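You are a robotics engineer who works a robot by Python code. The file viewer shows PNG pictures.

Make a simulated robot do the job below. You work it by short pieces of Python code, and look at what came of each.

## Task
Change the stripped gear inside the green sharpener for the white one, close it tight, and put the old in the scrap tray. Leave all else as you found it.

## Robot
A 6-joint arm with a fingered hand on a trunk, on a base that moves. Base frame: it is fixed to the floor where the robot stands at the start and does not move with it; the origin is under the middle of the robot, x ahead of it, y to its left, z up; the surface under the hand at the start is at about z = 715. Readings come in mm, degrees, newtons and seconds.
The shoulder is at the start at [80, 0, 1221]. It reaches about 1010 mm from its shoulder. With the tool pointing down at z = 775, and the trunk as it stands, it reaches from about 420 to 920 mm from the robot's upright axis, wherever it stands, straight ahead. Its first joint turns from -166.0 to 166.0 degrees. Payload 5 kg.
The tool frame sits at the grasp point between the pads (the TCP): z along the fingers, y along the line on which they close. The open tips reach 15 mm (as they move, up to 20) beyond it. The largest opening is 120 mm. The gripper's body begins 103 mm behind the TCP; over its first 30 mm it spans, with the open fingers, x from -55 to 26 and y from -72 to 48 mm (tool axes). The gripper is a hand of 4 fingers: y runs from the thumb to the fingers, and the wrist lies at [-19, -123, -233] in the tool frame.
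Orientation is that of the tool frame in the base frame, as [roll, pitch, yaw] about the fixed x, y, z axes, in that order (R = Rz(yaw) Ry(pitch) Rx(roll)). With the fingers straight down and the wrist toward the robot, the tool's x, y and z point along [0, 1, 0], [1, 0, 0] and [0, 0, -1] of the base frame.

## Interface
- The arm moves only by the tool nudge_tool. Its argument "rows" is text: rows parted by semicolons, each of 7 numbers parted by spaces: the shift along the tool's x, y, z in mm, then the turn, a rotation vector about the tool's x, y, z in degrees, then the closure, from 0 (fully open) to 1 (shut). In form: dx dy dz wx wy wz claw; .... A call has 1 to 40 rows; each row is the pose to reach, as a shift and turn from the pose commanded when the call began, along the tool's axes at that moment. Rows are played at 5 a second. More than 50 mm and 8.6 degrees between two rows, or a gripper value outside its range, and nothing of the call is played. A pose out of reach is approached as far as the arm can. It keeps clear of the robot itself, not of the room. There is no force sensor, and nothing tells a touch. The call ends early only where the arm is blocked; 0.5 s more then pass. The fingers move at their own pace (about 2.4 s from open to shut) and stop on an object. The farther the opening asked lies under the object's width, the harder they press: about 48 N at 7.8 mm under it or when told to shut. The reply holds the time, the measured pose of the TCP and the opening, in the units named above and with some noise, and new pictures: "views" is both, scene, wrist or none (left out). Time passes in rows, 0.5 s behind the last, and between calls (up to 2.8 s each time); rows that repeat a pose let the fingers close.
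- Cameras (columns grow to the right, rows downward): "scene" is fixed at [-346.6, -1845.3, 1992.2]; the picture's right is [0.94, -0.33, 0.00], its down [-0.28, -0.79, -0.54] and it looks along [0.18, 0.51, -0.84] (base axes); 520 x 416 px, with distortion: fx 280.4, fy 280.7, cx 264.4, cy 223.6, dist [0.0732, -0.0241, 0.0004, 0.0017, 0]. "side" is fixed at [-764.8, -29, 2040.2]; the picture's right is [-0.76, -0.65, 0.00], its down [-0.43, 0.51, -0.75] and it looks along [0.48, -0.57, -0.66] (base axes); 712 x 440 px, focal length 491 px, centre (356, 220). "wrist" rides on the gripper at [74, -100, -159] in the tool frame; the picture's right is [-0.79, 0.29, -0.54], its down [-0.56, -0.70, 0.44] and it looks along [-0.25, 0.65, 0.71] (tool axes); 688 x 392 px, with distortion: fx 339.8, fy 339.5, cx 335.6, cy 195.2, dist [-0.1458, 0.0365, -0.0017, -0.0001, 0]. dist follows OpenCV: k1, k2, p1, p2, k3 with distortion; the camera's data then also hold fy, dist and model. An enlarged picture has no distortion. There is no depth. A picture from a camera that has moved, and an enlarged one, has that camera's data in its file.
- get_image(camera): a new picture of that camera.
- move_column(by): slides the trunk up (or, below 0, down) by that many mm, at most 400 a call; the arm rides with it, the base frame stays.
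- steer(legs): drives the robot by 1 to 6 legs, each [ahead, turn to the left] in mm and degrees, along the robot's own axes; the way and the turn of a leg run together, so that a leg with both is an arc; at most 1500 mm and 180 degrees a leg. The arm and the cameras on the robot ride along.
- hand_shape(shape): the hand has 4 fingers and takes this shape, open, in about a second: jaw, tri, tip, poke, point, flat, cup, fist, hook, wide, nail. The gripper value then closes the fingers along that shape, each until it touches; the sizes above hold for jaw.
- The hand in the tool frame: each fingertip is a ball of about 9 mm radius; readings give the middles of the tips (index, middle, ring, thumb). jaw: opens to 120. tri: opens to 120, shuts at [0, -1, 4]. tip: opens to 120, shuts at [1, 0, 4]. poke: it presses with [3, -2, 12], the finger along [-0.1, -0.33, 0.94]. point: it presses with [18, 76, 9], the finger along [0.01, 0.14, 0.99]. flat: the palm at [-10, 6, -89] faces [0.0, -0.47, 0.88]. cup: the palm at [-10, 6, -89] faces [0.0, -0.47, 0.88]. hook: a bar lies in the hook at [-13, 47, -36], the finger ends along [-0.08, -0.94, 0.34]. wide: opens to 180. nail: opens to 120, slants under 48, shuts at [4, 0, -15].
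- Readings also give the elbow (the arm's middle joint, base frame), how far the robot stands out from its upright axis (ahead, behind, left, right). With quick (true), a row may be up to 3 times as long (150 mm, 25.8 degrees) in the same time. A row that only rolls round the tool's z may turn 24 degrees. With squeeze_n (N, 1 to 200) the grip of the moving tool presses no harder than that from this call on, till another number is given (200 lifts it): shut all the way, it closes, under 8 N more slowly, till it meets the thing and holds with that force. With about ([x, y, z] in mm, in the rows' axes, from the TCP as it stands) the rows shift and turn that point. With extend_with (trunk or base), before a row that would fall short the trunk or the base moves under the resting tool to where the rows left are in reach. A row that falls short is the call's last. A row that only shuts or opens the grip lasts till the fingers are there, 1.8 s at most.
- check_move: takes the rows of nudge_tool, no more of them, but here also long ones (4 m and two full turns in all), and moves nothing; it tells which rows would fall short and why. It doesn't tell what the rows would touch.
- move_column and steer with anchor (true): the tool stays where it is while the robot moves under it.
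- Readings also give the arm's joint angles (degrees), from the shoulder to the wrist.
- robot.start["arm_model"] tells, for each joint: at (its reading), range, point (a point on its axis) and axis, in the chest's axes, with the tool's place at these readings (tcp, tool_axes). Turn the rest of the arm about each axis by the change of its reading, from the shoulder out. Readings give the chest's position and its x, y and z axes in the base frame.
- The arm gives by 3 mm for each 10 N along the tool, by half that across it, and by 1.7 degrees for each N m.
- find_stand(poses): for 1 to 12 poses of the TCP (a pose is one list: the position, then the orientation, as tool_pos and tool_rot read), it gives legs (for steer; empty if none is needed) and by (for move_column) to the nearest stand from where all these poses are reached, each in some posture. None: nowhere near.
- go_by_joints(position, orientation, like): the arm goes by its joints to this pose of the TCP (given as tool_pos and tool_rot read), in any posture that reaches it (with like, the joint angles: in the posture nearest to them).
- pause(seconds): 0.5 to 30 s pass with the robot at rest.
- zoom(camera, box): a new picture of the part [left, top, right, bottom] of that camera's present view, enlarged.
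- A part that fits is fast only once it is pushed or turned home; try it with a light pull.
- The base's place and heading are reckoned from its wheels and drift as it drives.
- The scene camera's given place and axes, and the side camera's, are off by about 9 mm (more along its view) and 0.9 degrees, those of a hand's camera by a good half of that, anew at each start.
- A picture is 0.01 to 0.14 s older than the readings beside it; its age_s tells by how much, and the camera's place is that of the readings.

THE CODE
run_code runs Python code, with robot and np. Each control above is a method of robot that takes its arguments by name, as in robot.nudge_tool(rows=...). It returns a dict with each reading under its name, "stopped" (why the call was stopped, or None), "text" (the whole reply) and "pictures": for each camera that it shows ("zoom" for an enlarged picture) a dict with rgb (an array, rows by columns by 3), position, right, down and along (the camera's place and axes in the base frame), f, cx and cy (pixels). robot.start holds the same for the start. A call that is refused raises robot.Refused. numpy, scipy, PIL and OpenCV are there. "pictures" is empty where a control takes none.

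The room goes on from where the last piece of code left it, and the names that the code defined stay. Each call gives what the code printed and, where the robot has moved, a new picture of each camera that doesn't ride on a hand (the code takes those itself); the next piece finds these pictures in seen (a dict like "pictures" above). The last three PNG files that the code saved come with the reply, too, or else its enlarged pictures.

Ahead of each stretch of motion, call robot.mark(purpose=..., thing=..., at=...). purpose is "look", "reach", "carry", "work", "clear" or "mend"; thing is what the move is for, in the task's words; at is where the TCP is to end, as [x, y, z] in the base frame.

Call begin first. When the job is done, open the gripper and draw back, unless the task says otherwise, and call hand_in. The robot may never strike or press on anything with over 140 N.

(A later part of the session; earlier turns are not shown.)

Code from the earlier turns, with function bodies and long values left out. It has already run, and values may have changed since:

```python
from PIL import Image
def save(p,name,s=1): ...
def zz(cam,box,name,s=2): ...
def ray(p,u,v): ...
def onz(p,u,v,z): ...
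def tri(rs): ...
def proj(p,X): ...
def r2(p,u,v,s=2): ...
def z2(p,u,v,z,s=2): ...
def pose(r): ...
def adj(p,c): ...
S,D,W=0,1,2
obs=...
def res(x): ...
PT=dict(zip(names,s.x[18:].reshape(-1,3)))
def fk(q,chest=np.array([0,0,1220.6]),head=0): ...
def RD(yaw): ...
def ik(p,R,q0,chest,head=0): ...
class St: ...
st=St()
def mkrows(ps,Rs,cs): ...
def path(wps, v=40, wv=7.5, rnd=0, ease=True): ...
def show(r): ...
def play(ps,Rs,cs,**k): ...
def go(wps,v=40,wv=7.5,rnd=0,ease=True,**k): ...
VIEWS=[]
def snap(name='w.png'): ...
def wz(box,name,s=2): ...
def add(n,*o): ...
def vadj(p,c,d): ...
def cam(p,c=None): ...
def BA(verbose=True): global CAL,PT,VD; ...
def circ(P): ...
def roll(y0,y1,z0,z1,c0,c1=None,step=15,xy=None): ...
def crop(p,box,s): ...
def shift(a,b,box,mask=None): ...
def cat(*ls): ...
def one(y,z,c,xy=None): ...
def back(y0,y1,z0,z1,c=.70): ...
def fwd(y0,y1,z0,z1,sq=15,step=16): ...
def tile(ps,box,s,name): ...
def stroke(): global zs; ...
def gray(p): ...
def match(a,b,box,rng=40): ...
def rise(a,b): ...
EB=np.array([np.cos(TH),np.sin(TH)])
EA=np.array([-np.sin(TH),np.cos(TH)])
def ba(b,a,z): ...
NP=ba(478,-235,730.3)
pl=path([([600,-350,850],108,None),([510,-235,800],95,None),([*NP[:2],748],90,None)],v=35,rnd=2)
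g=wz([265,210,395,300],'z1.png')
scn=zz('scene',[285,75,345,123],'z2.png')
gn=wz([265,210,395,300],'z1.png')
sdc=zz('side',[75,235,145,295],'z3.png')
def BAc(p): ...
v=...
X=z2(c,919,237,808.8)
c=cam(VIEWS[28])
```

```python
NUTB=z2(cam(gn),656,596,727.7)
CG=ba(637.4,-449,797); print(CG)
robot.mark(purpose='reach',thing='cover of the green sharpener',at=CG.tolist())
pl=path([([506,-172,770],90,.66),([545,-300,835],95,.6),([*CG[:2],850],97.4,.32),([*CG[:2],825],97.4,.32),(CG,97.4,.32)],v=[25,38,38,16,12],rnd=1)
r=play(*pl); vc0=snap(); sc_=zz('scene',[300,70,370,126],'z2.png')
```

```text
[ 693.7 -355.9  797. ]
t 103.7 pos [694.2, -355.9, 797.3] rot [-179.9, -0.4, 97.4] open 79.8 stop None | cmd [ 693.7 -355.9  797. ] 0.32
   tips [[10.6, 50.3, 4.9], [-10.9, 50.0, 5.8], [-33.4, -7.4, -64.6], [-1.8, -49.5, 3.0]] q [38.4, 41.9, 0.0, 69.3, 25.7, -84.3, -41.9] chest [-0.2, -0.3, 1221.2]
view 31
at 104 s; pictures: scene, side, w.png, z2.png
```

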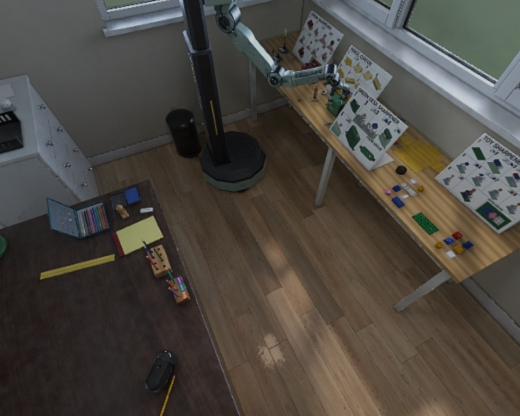

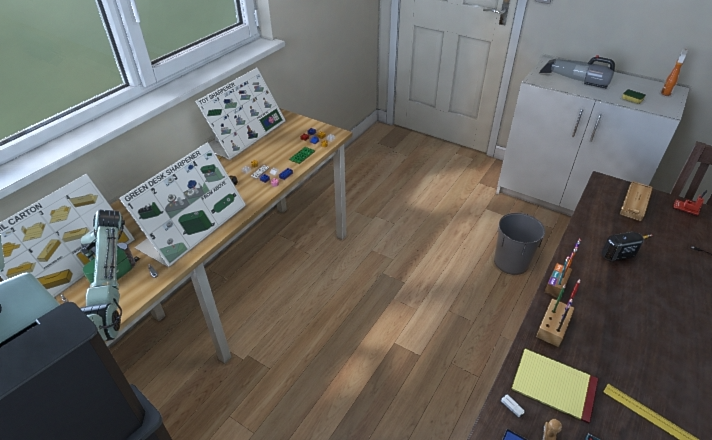

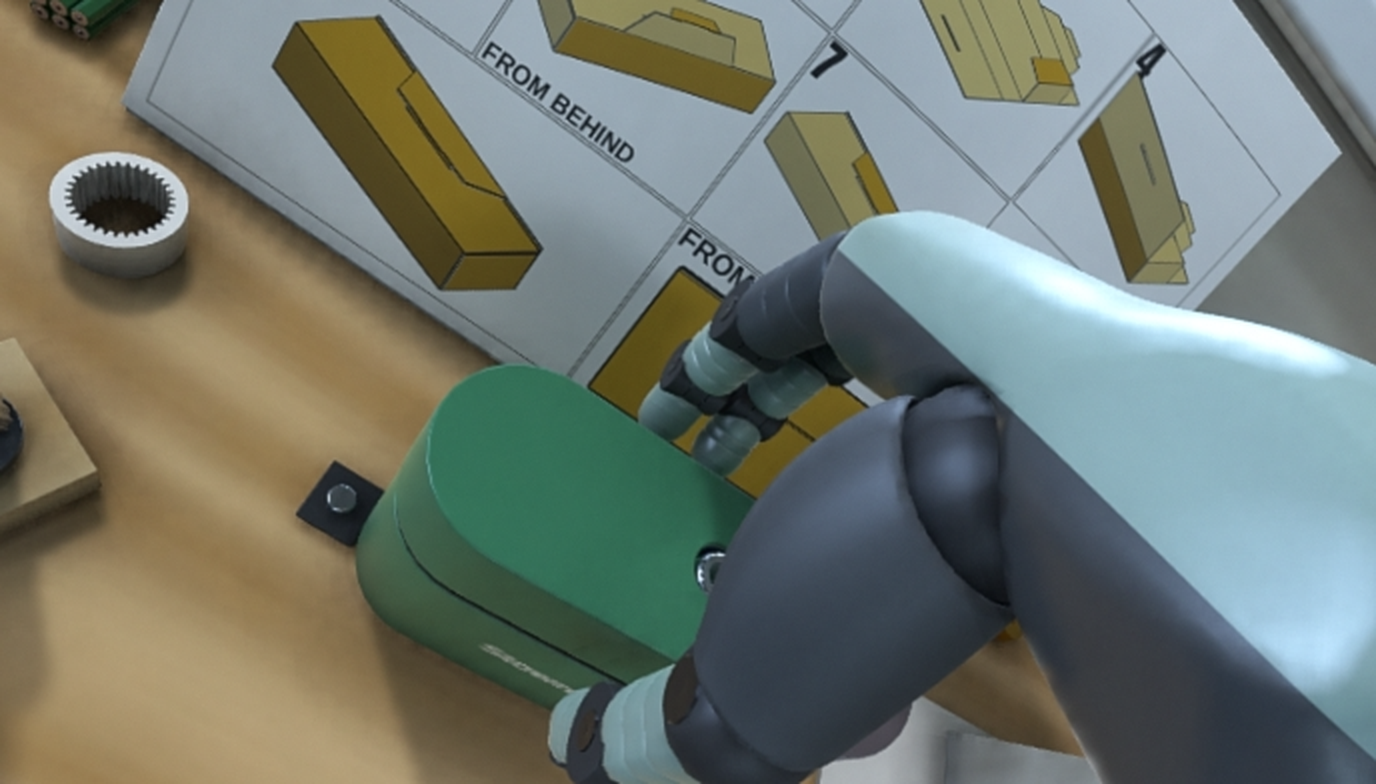

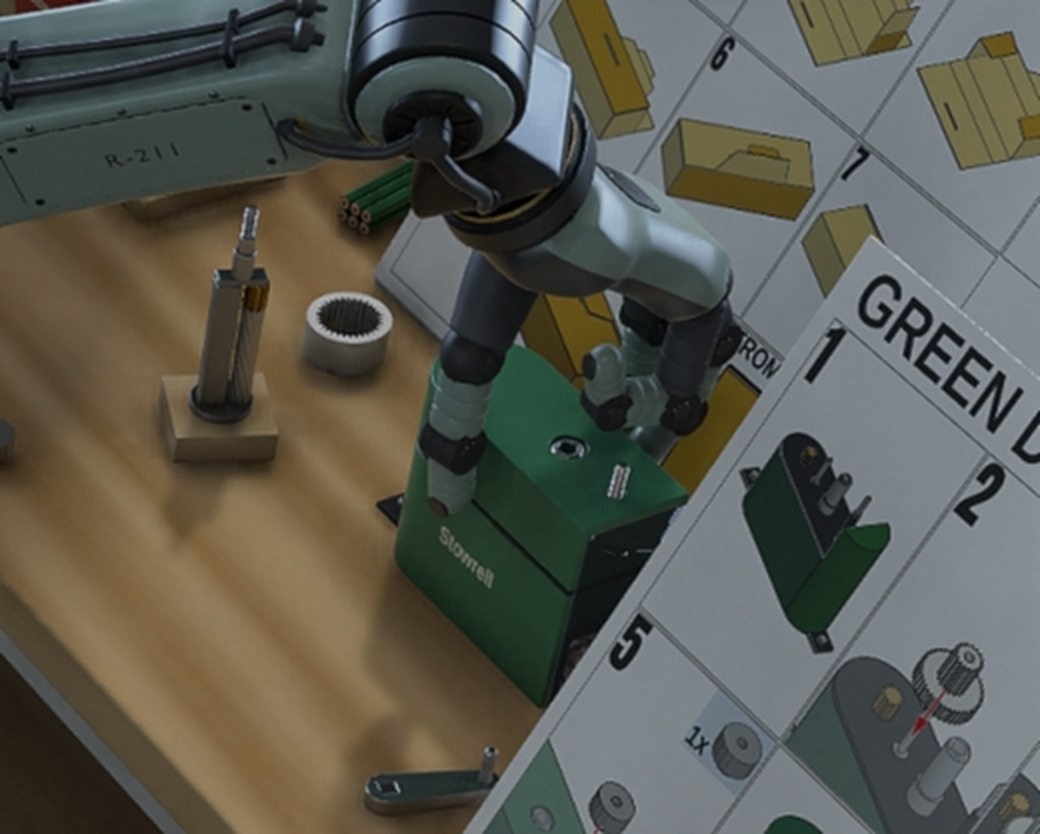

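```python
r=play([st.p],[st.R],[1.],squeeze_n=18); vc1=snap(None); cz1=wz([140,170,400,392],'z1.png'); ct1=wz([320,255,390,315],None)
robot.mark(purpose='carry',thing='cover, off the sharpener',at=[*CG[:2],856])
r=go([([*CG[:2],815],None,None),([*CG[:2],856],None,None)],v=[6,12]); vc2=snap(); cz2=wz([140,170,400,392],None);ct2=wz([320,255,390,315],None); sc_=zz('scene',[300,70,370,126],'z2.png')
```

```text
t 105.4 pos [693.0, -355.6, 797.1] rot [-179.8, -0.4, 97.4] open 53.1 stop None | cmd [ 693.7 -355.9  797. ] 1.0
   tips [[11.0, 32.9, 4.9], [-10.6, 33.2, 4.8], [-33.4, -8.2, -65.0], [0.4, -40.0, 4.0]] q [38.3, 41.8, 0.0, 69.4, 25.6, -84.3, -41.8] chest [-0.2, -0.3, 1221.2]
view 32
t 107.5 pos [694.8, -355.8, 855.5] rot [-179.9, -0.3, 97.4] open 50.0 stop None | cmd [ 693.7 -355.9  856. ] 1.0
   tips [[11.0, 32.9, 4.9], [-11.6, 33.0, 4.6], [-32.3, -5.2, -78.0], [0.3, -38.1, 4.4]] q [38.3, 44.9, 0.0, 74.0, 25.5, -91.1, -38.6] chest [-0.1, -0.3, 1221.2]
view 33
at 107 s; pictures: scene, side, z1.png, w.png, z2.png
```

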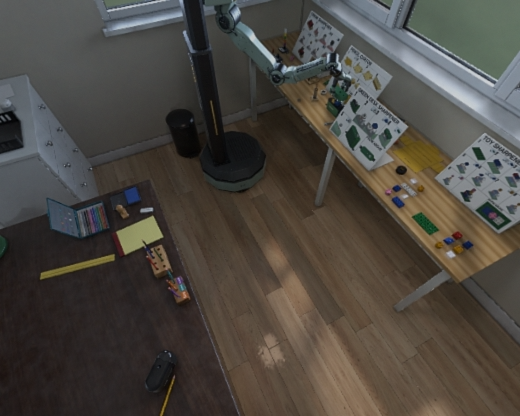

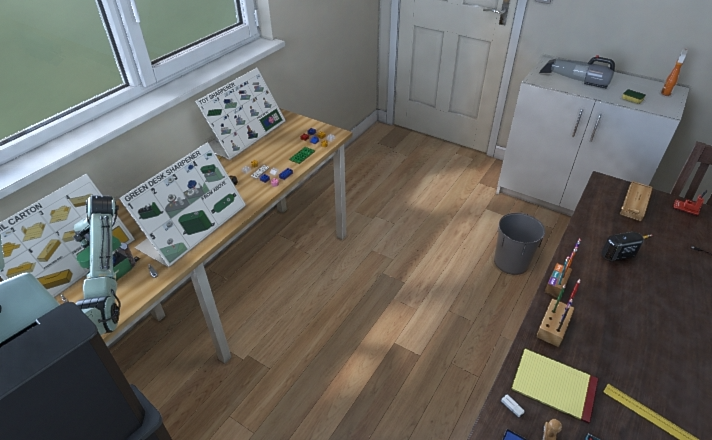

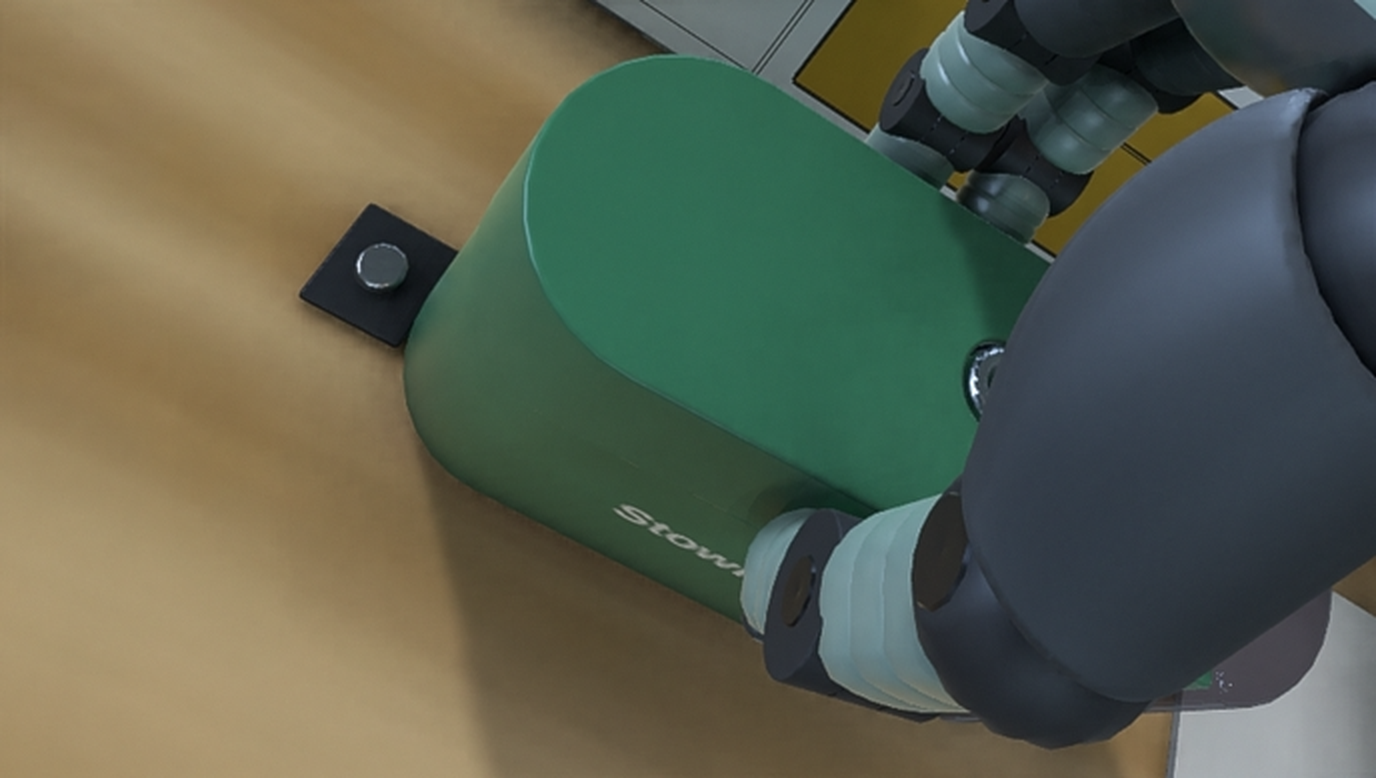

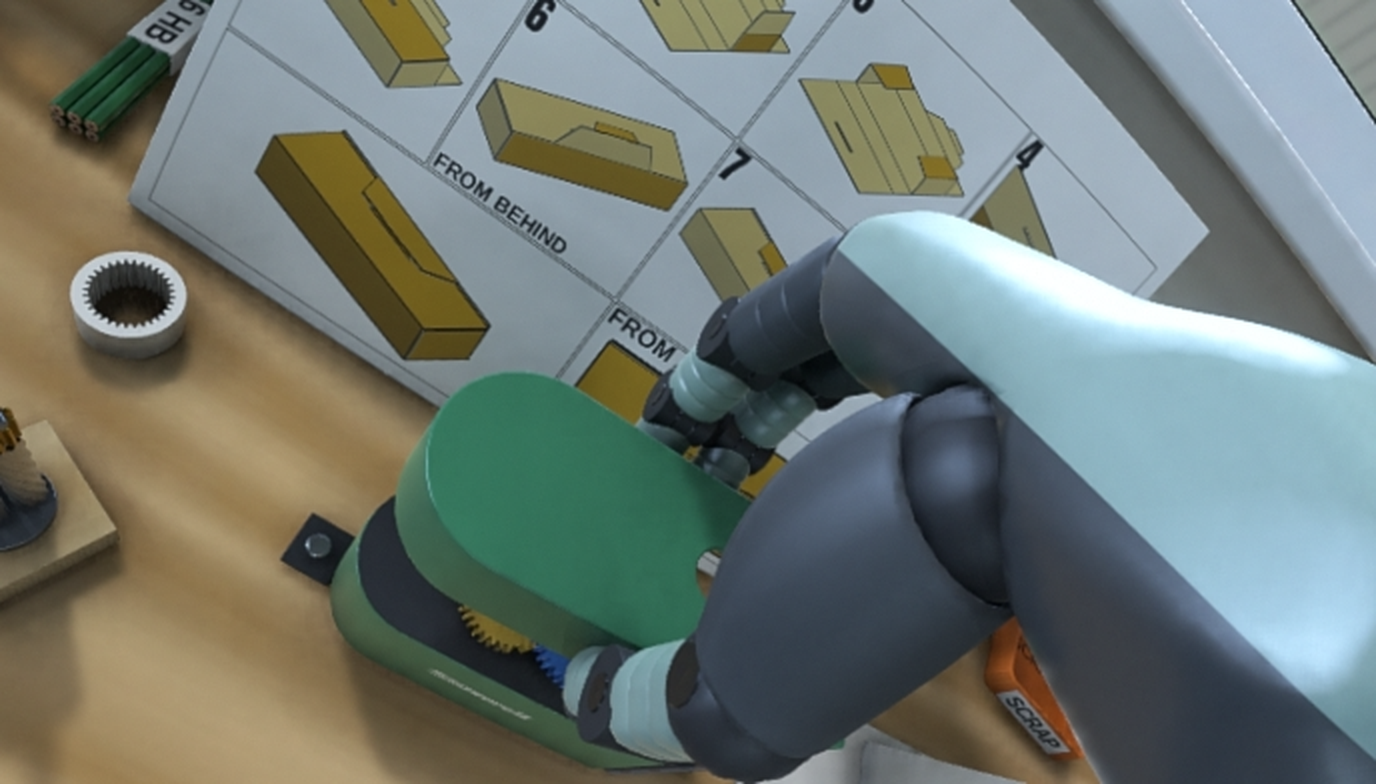

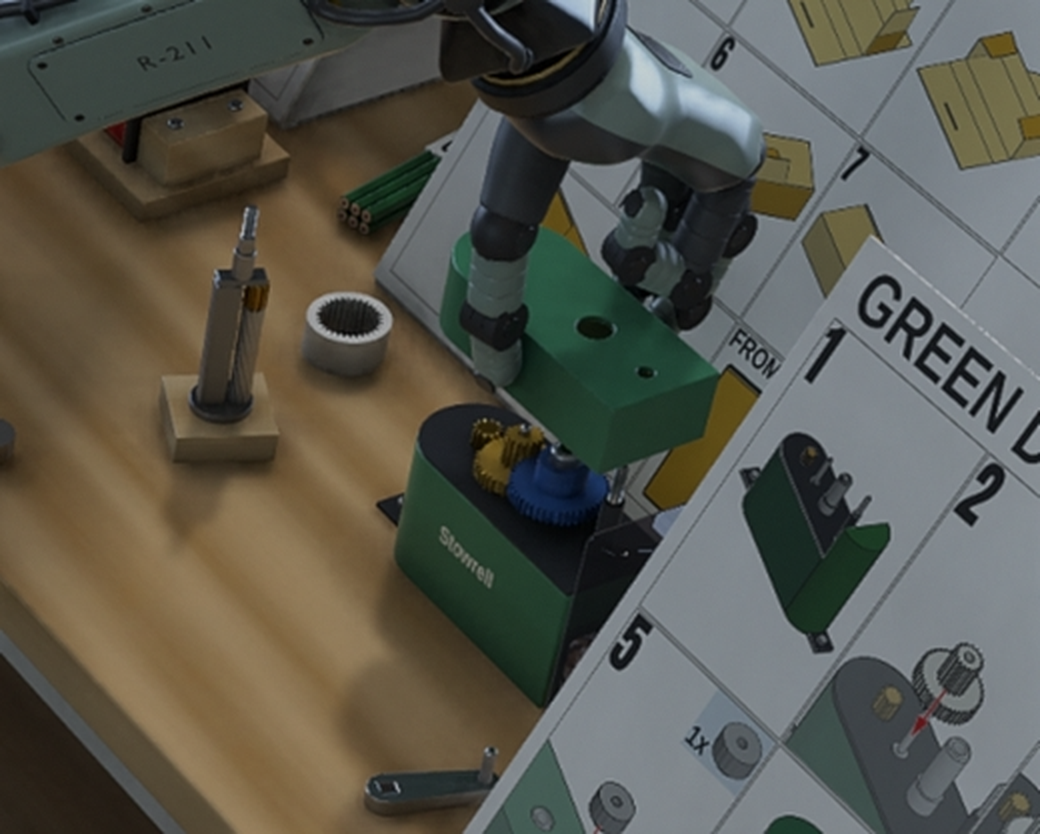

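```python
CP=ba(503,-440,737.2); print(CP)
robot.mark(purpose='carry',thing='cover, to the bench',at=CP.tolist())
r=go([(ba(560,-444,852),None,None),(ba(503,-440,815),None,None),([*CP[:2],755],None,None),(CP,None,None)],v=[32,32,25,7],rnd=1)
vc3=snap(); cz3=wz([140,170,400,392],None)
sg=zz('side',[80,232,140,282],'z3.png'); sc_=zz('scene',[300,75,365,127],'z2.png')
```

```text
[ 559.3 -365.7  737.2]
t 110.0 pos [558.4, -366.1, 737.7] rot [-179.8, -0.4, 97.4] open 50.2 stop None | cmd [ 559.3 -365.7  737.2] 1.0
   tips [[11.0, 32.9, 4.9], [-11.6, 33.0, 4.6], [-32.3, -5.2, -78.0], [-1.1, -38.2, 4.4]] q [48.1, 25.8, 0.0, 87.6, 29.7, -90.5, -48.9] chest [-0.2, -0.3, 1221.2]
view 34
at 110 s; pictures: scene, side, w.png, z3.png, z2.png
```

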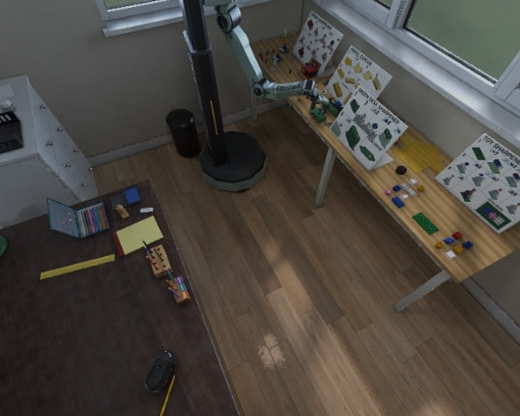

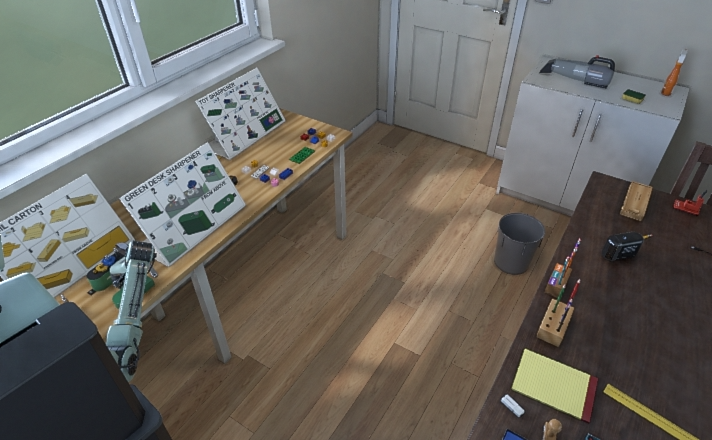

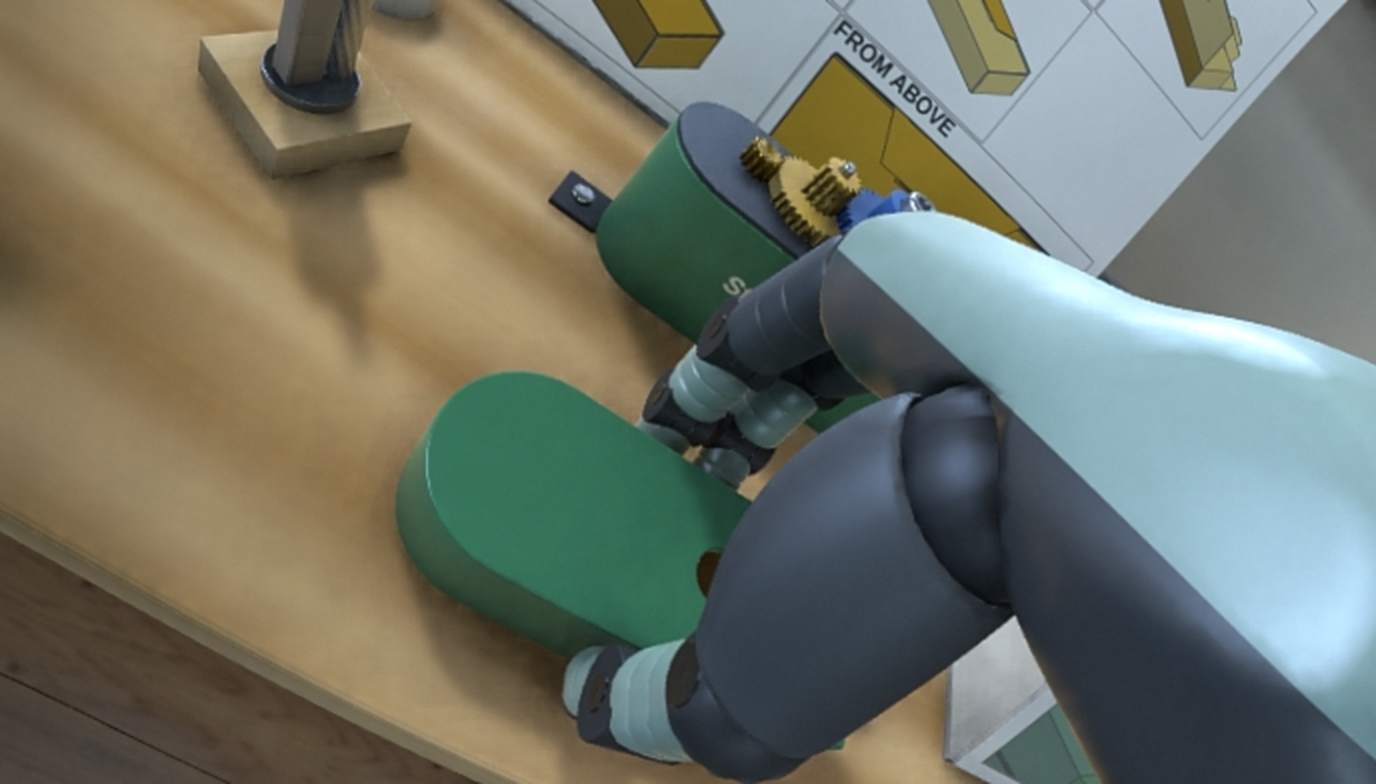

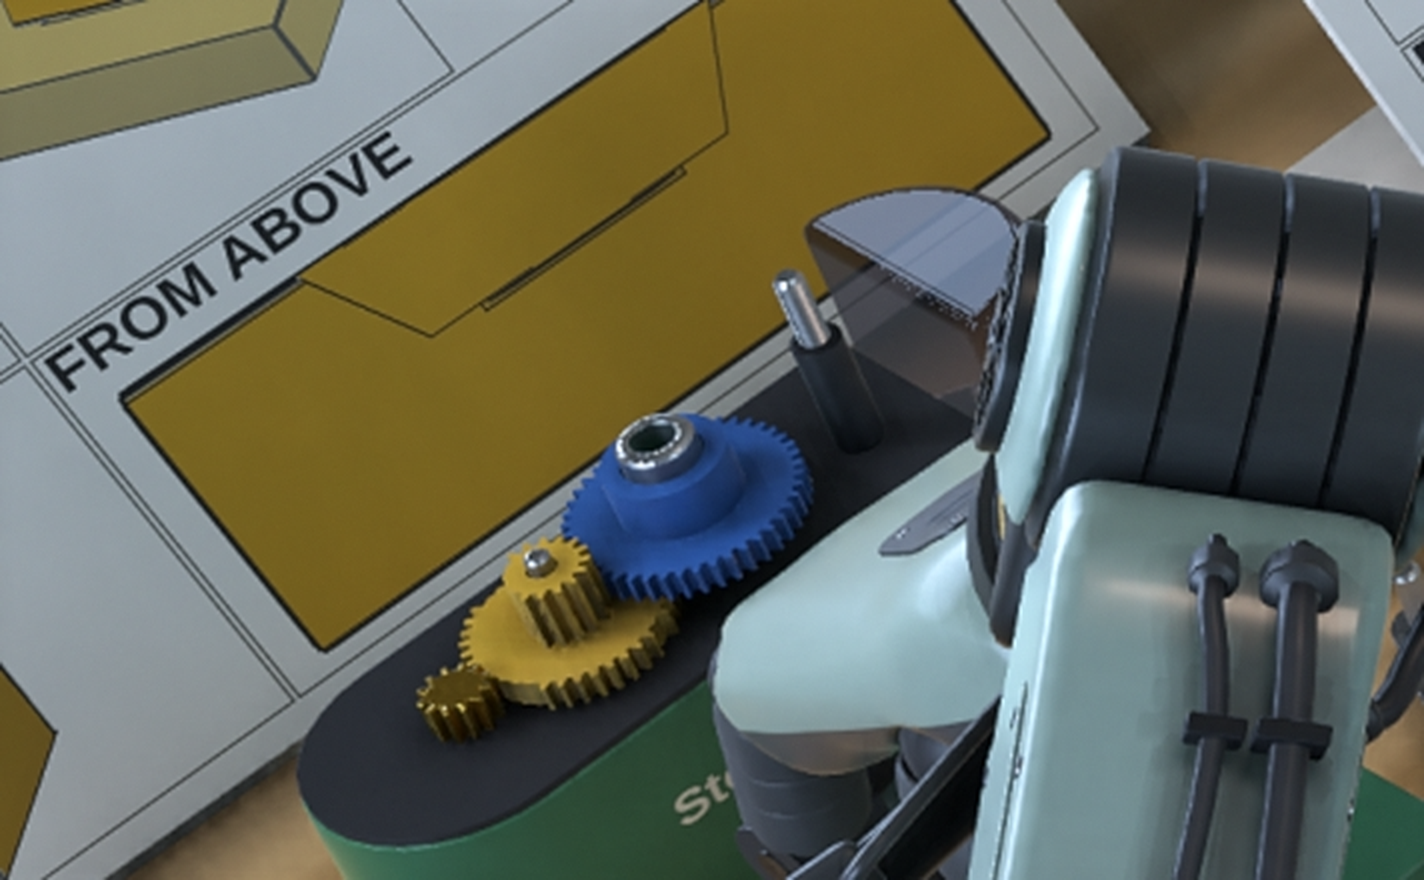

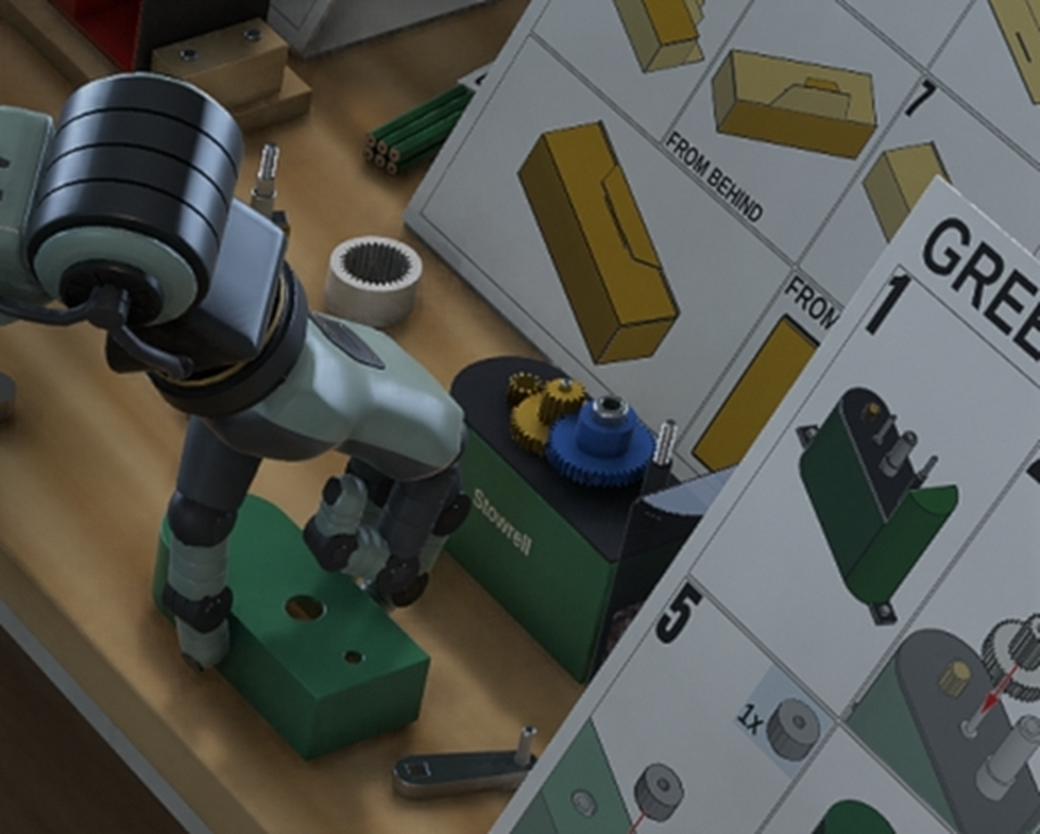

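```python
robot.mark(purpose='clear',thing='cover',at=CP.tolist())
r=play([st.p],[st.R],[.38]); vc4=snap(None); cz4=wz([140,170,400,392],None)
gz=wz([355,55,480,130],'z1.png')
tile([cz3,cz4],(180,0,560,330),2,'z2.png')
print(match(cz3,cz4,(195,20,330,200)))
```

```text
t 111.7 pos [558.5, -366.1, 738.0] rot [-179.9, -0.4, 97.4] open 76.2 stop None | cmd [ 559.3 -365.7  737.2] 0.38
   tips [[12.3, 45.7, 5.3], [-11.1, 46.3, 4.9], [-33.3, -7.5, -65.4], [0.1, -48.2, 3.1]] q [48.1, 25.8, 0.0, 87.7, 29.7, -90.5, -48.9] chest [-0.2, -0.3, 1221.2]
view 35
(array([-2.6,  1.9]), 0.9950912594795227)
at 112 s; pictures: scene, side, z1.png, z2.png
```

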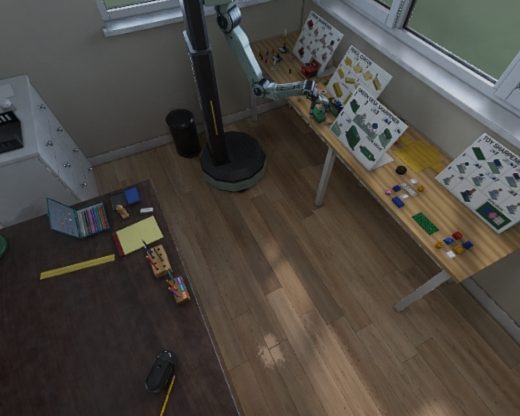

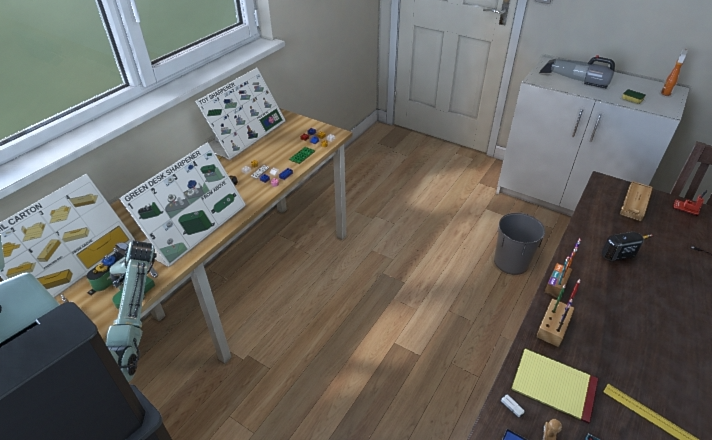

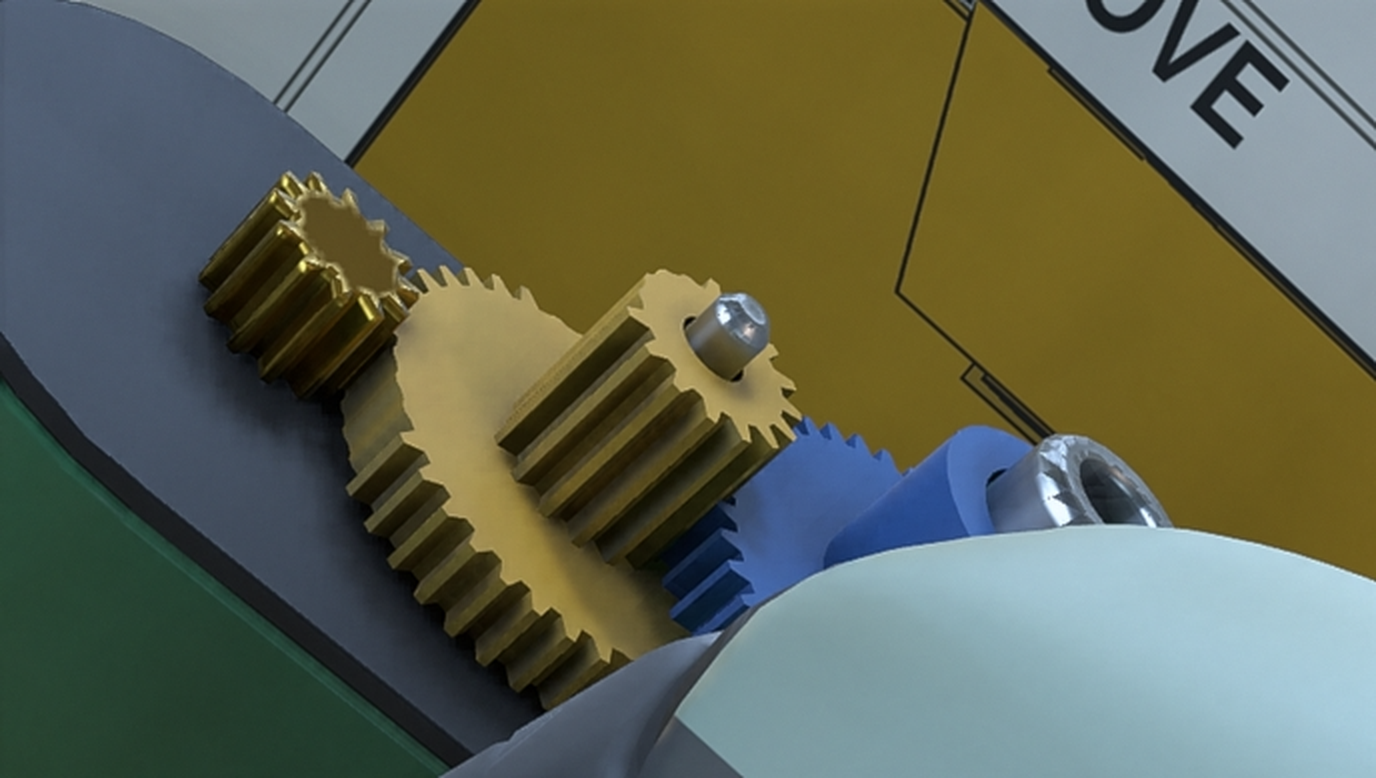

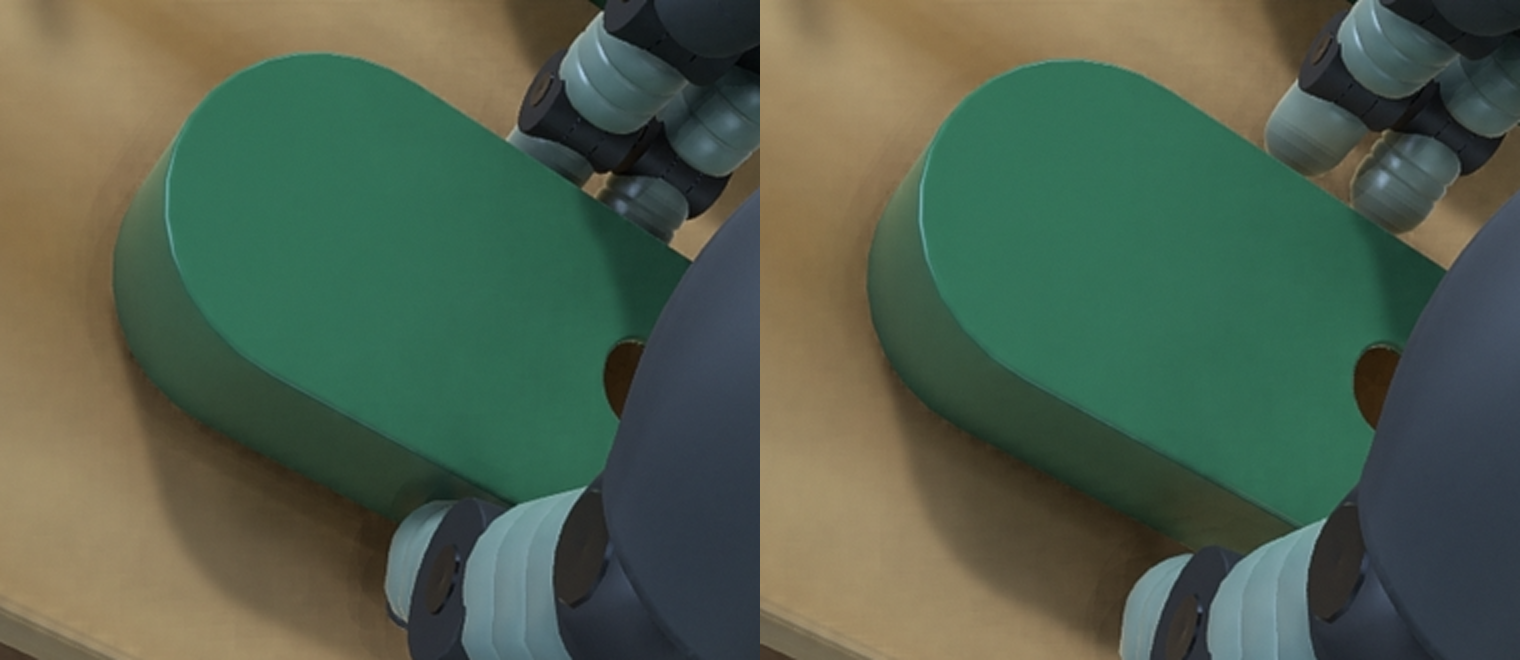

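```python
add('pin',(W,gz,747,309),(D,sg,536,556),(S,sc_,565,381)); add('hole',(D,sg,650,437),(S,sc_,610,405)); add('motor',(W,gz,345,241),(D,sg,454,688)); add('stud',(D,sg,785,276))
add('cpic3b',(W,gz,898,291),(D,sg,432,336)); obs['cpic3']+=obs.pop('cpic3b'); add('screwL',(W,vc4,582,192),(W,cz1,381,265))
BA(False)
for n in['pin','hole','motor','stud','cpic3']: print(n,PT[n],BAc(PT[n]),[np.round(proj(cam(p,c),PT[n])[0]*2+.5-[u,v],1).tolist() for c,p,u,v in obs[n]])
from PIL import ImageDraw
def draw(p,circs,name,s=2,c=None,pts=[]):
    c=c or cam(p); im=Image.fromarray(p['rgb'].astype(np.uint8)); im=im.resize((int(im.width*s),int(im.height*s)),Image.LANCZOS); d=ImageDraw.Draw(im)
    t=np.linspace(0,2*np.pi,90)
    for x,y,z,r in circs:
        u=(proj(c,np.c_[x+r*np.cos(t),y+r*np.sin(t),z+0*t])+.5)*s-.5; d.line([tuple(q) for q in u],fill=(255,0,0),width=1)
    for q in pts:
        u=(proj(c,q)[0]+.5)*s-.5; d.ellipse([u[0]-2,u[1]-2,u[0]+2,u[1]+2],fill=(255,0,255))
    im.save(name)
pin=PT['pin'][:2];tube=PT['hole'][:2];mot=PT['motor'][:2]
cs=[(*pin,800,9),(*pin,785,19),(*pin,779,19),(*tube,803,12),(*tube,792,25),(*tube,786,25),(*mot,PT['motor'][2],7)]
draw(gz,cs,'z1.png');draw(sg,cs,'z3.png')
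```

```text
[[1.99, -6.11, 1.49, -0.61, -0.12, -0.17], [-2.95, -0.18, -2.92, 0.1, -0.35, 0.25], [4.28, -4.6, 4.18, 0.47, 0.56, 0.15]] 66.0
{0: [0.23, 0.01, 0.22, 0.01, -0.08, 0.01], 1: [-0.15, -0.14, 0.04, -0.01, 0.0, -0.03], 2: [0.3, 0.28, -0.54, 0.07, 0.01, 0.03], 3: [0.08, -0.44, 0.55, -0.05, 0.01, 0.02], 5: [0.0, 0.06, 0.18, 0.0, 0.01, -0.0], 28: [-0.93, 0.86, -0.42, -0.01, -0.02, 0.0], 29: [-0.2, 0.01, -0.11, 0.0, 0.0, -0.0], 32: [0.25, 0.03, 0.08, 0.01, -0.02, -0.02], 35: [-0.06, -0.48, -0.19, 0.01, 0.02, 0.0]}
pin [ 690.2 -342.3  802.6] [ 635.8 -435.   802.6] [[0.2, 0.6], [-1.4, 0.2], [-0.3, -0.9]]
hole [ 695.6 -372.1  808.7] [ 637.1 -465.3  808.7] [[0.3, 1.8], [-1.2, 1.0], [0.8, -1.1], [-0.4, 0.5], [1.7, -0.9], [-1.6, -0.4], [1.4, 2.0], [1.5, 0.5]]
motor [ 686.7 -317.7  787. ] [ 635.8 -410.1  787. ] [[0.2, 0.1], [-0.3, 0.5]]
stud [ 700.1 -409.   823.9] [ 636.3 -502.5  823.9] [[-0.6, 0.2], [-0.1, -5.7], [0.5, -0.7], [0.1, 0.2], [-0.6, 0.7], [-1.1, -1.6], [0.8, -0.7]]
cpic3 [ 809.4 -370.   766.5] [ 750.  -479.   766.5] [[0.4, 0.4], [-1.6, -1.3], [1.5, -0.5], [-0.6, -0.6], [0.4, -0.8]]
at 112 s; pictures: z1.png, z3.png
```

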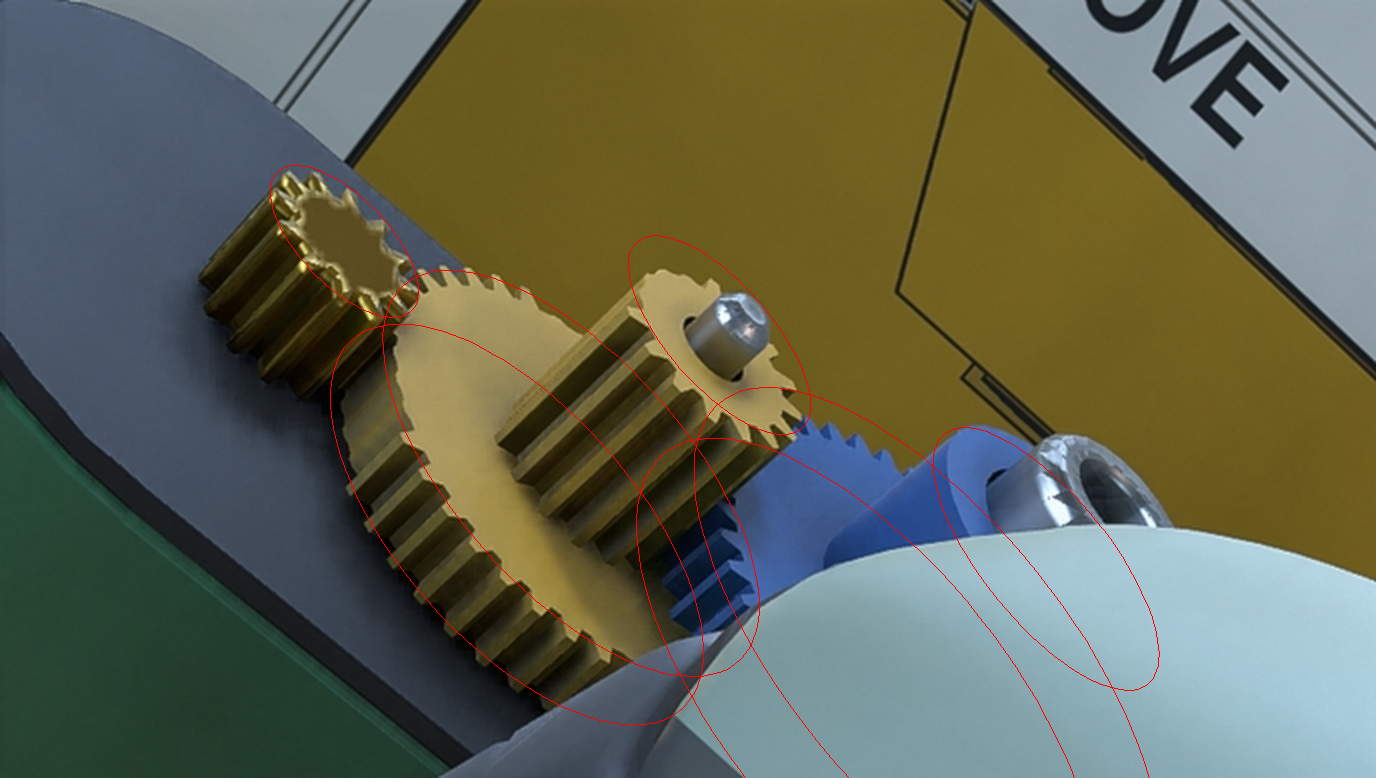

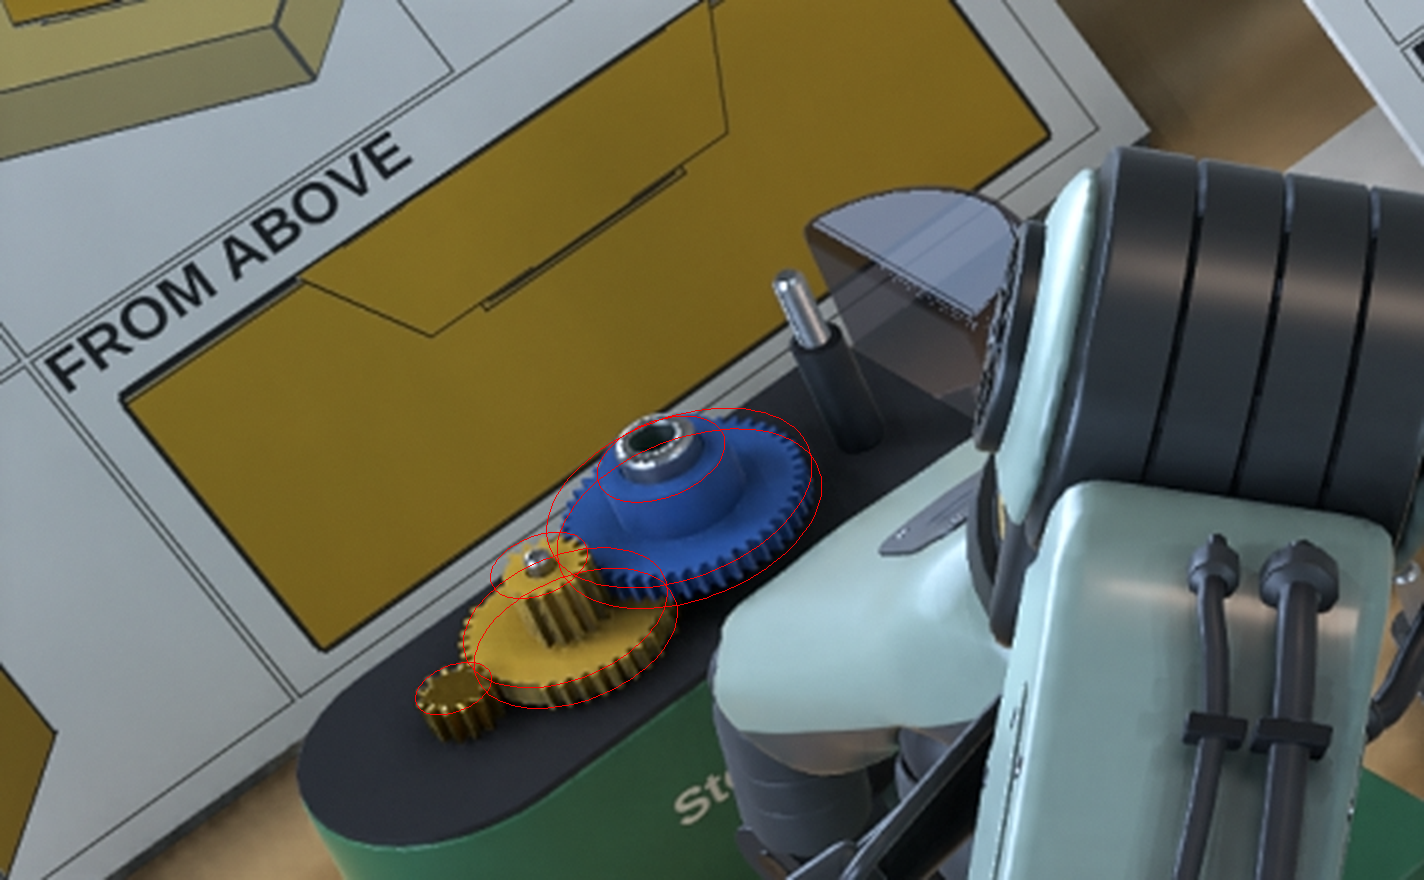

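```python
robot.mark(purpose='reach',thing='blue gear',at=[*tube,806])
r=go([([*CP[:2],785],None,.38),(ba(560,-450,842),None,.5),([*tube,845],None,.66)],v=[22,35,35],rnd=1)
vb0=snap(); bz0=wz([215,215,375,345],'z1.png')
```

```text
t 114.0 pos [694.7, -373.9, 843.1] rot [-179.8, -0.3, 97.4] open 41.0 stop None | cmd [ 695.6 -372.1  845. ] 0.66
   tips [[10.5, 29.4, 4.9], [-11.1, 27.4, 3.5], [-33.0, -8.2, -64.8], [-0.3, -29.2, 2.6]] q [39.5, 45.9, 0.0, 69.6, 26.0, -88.7, -41.0] chest [-0.2, -0.3, 1221.2]
view 36
at 114 s; pictures: scene, side, w.png, z1.png
```

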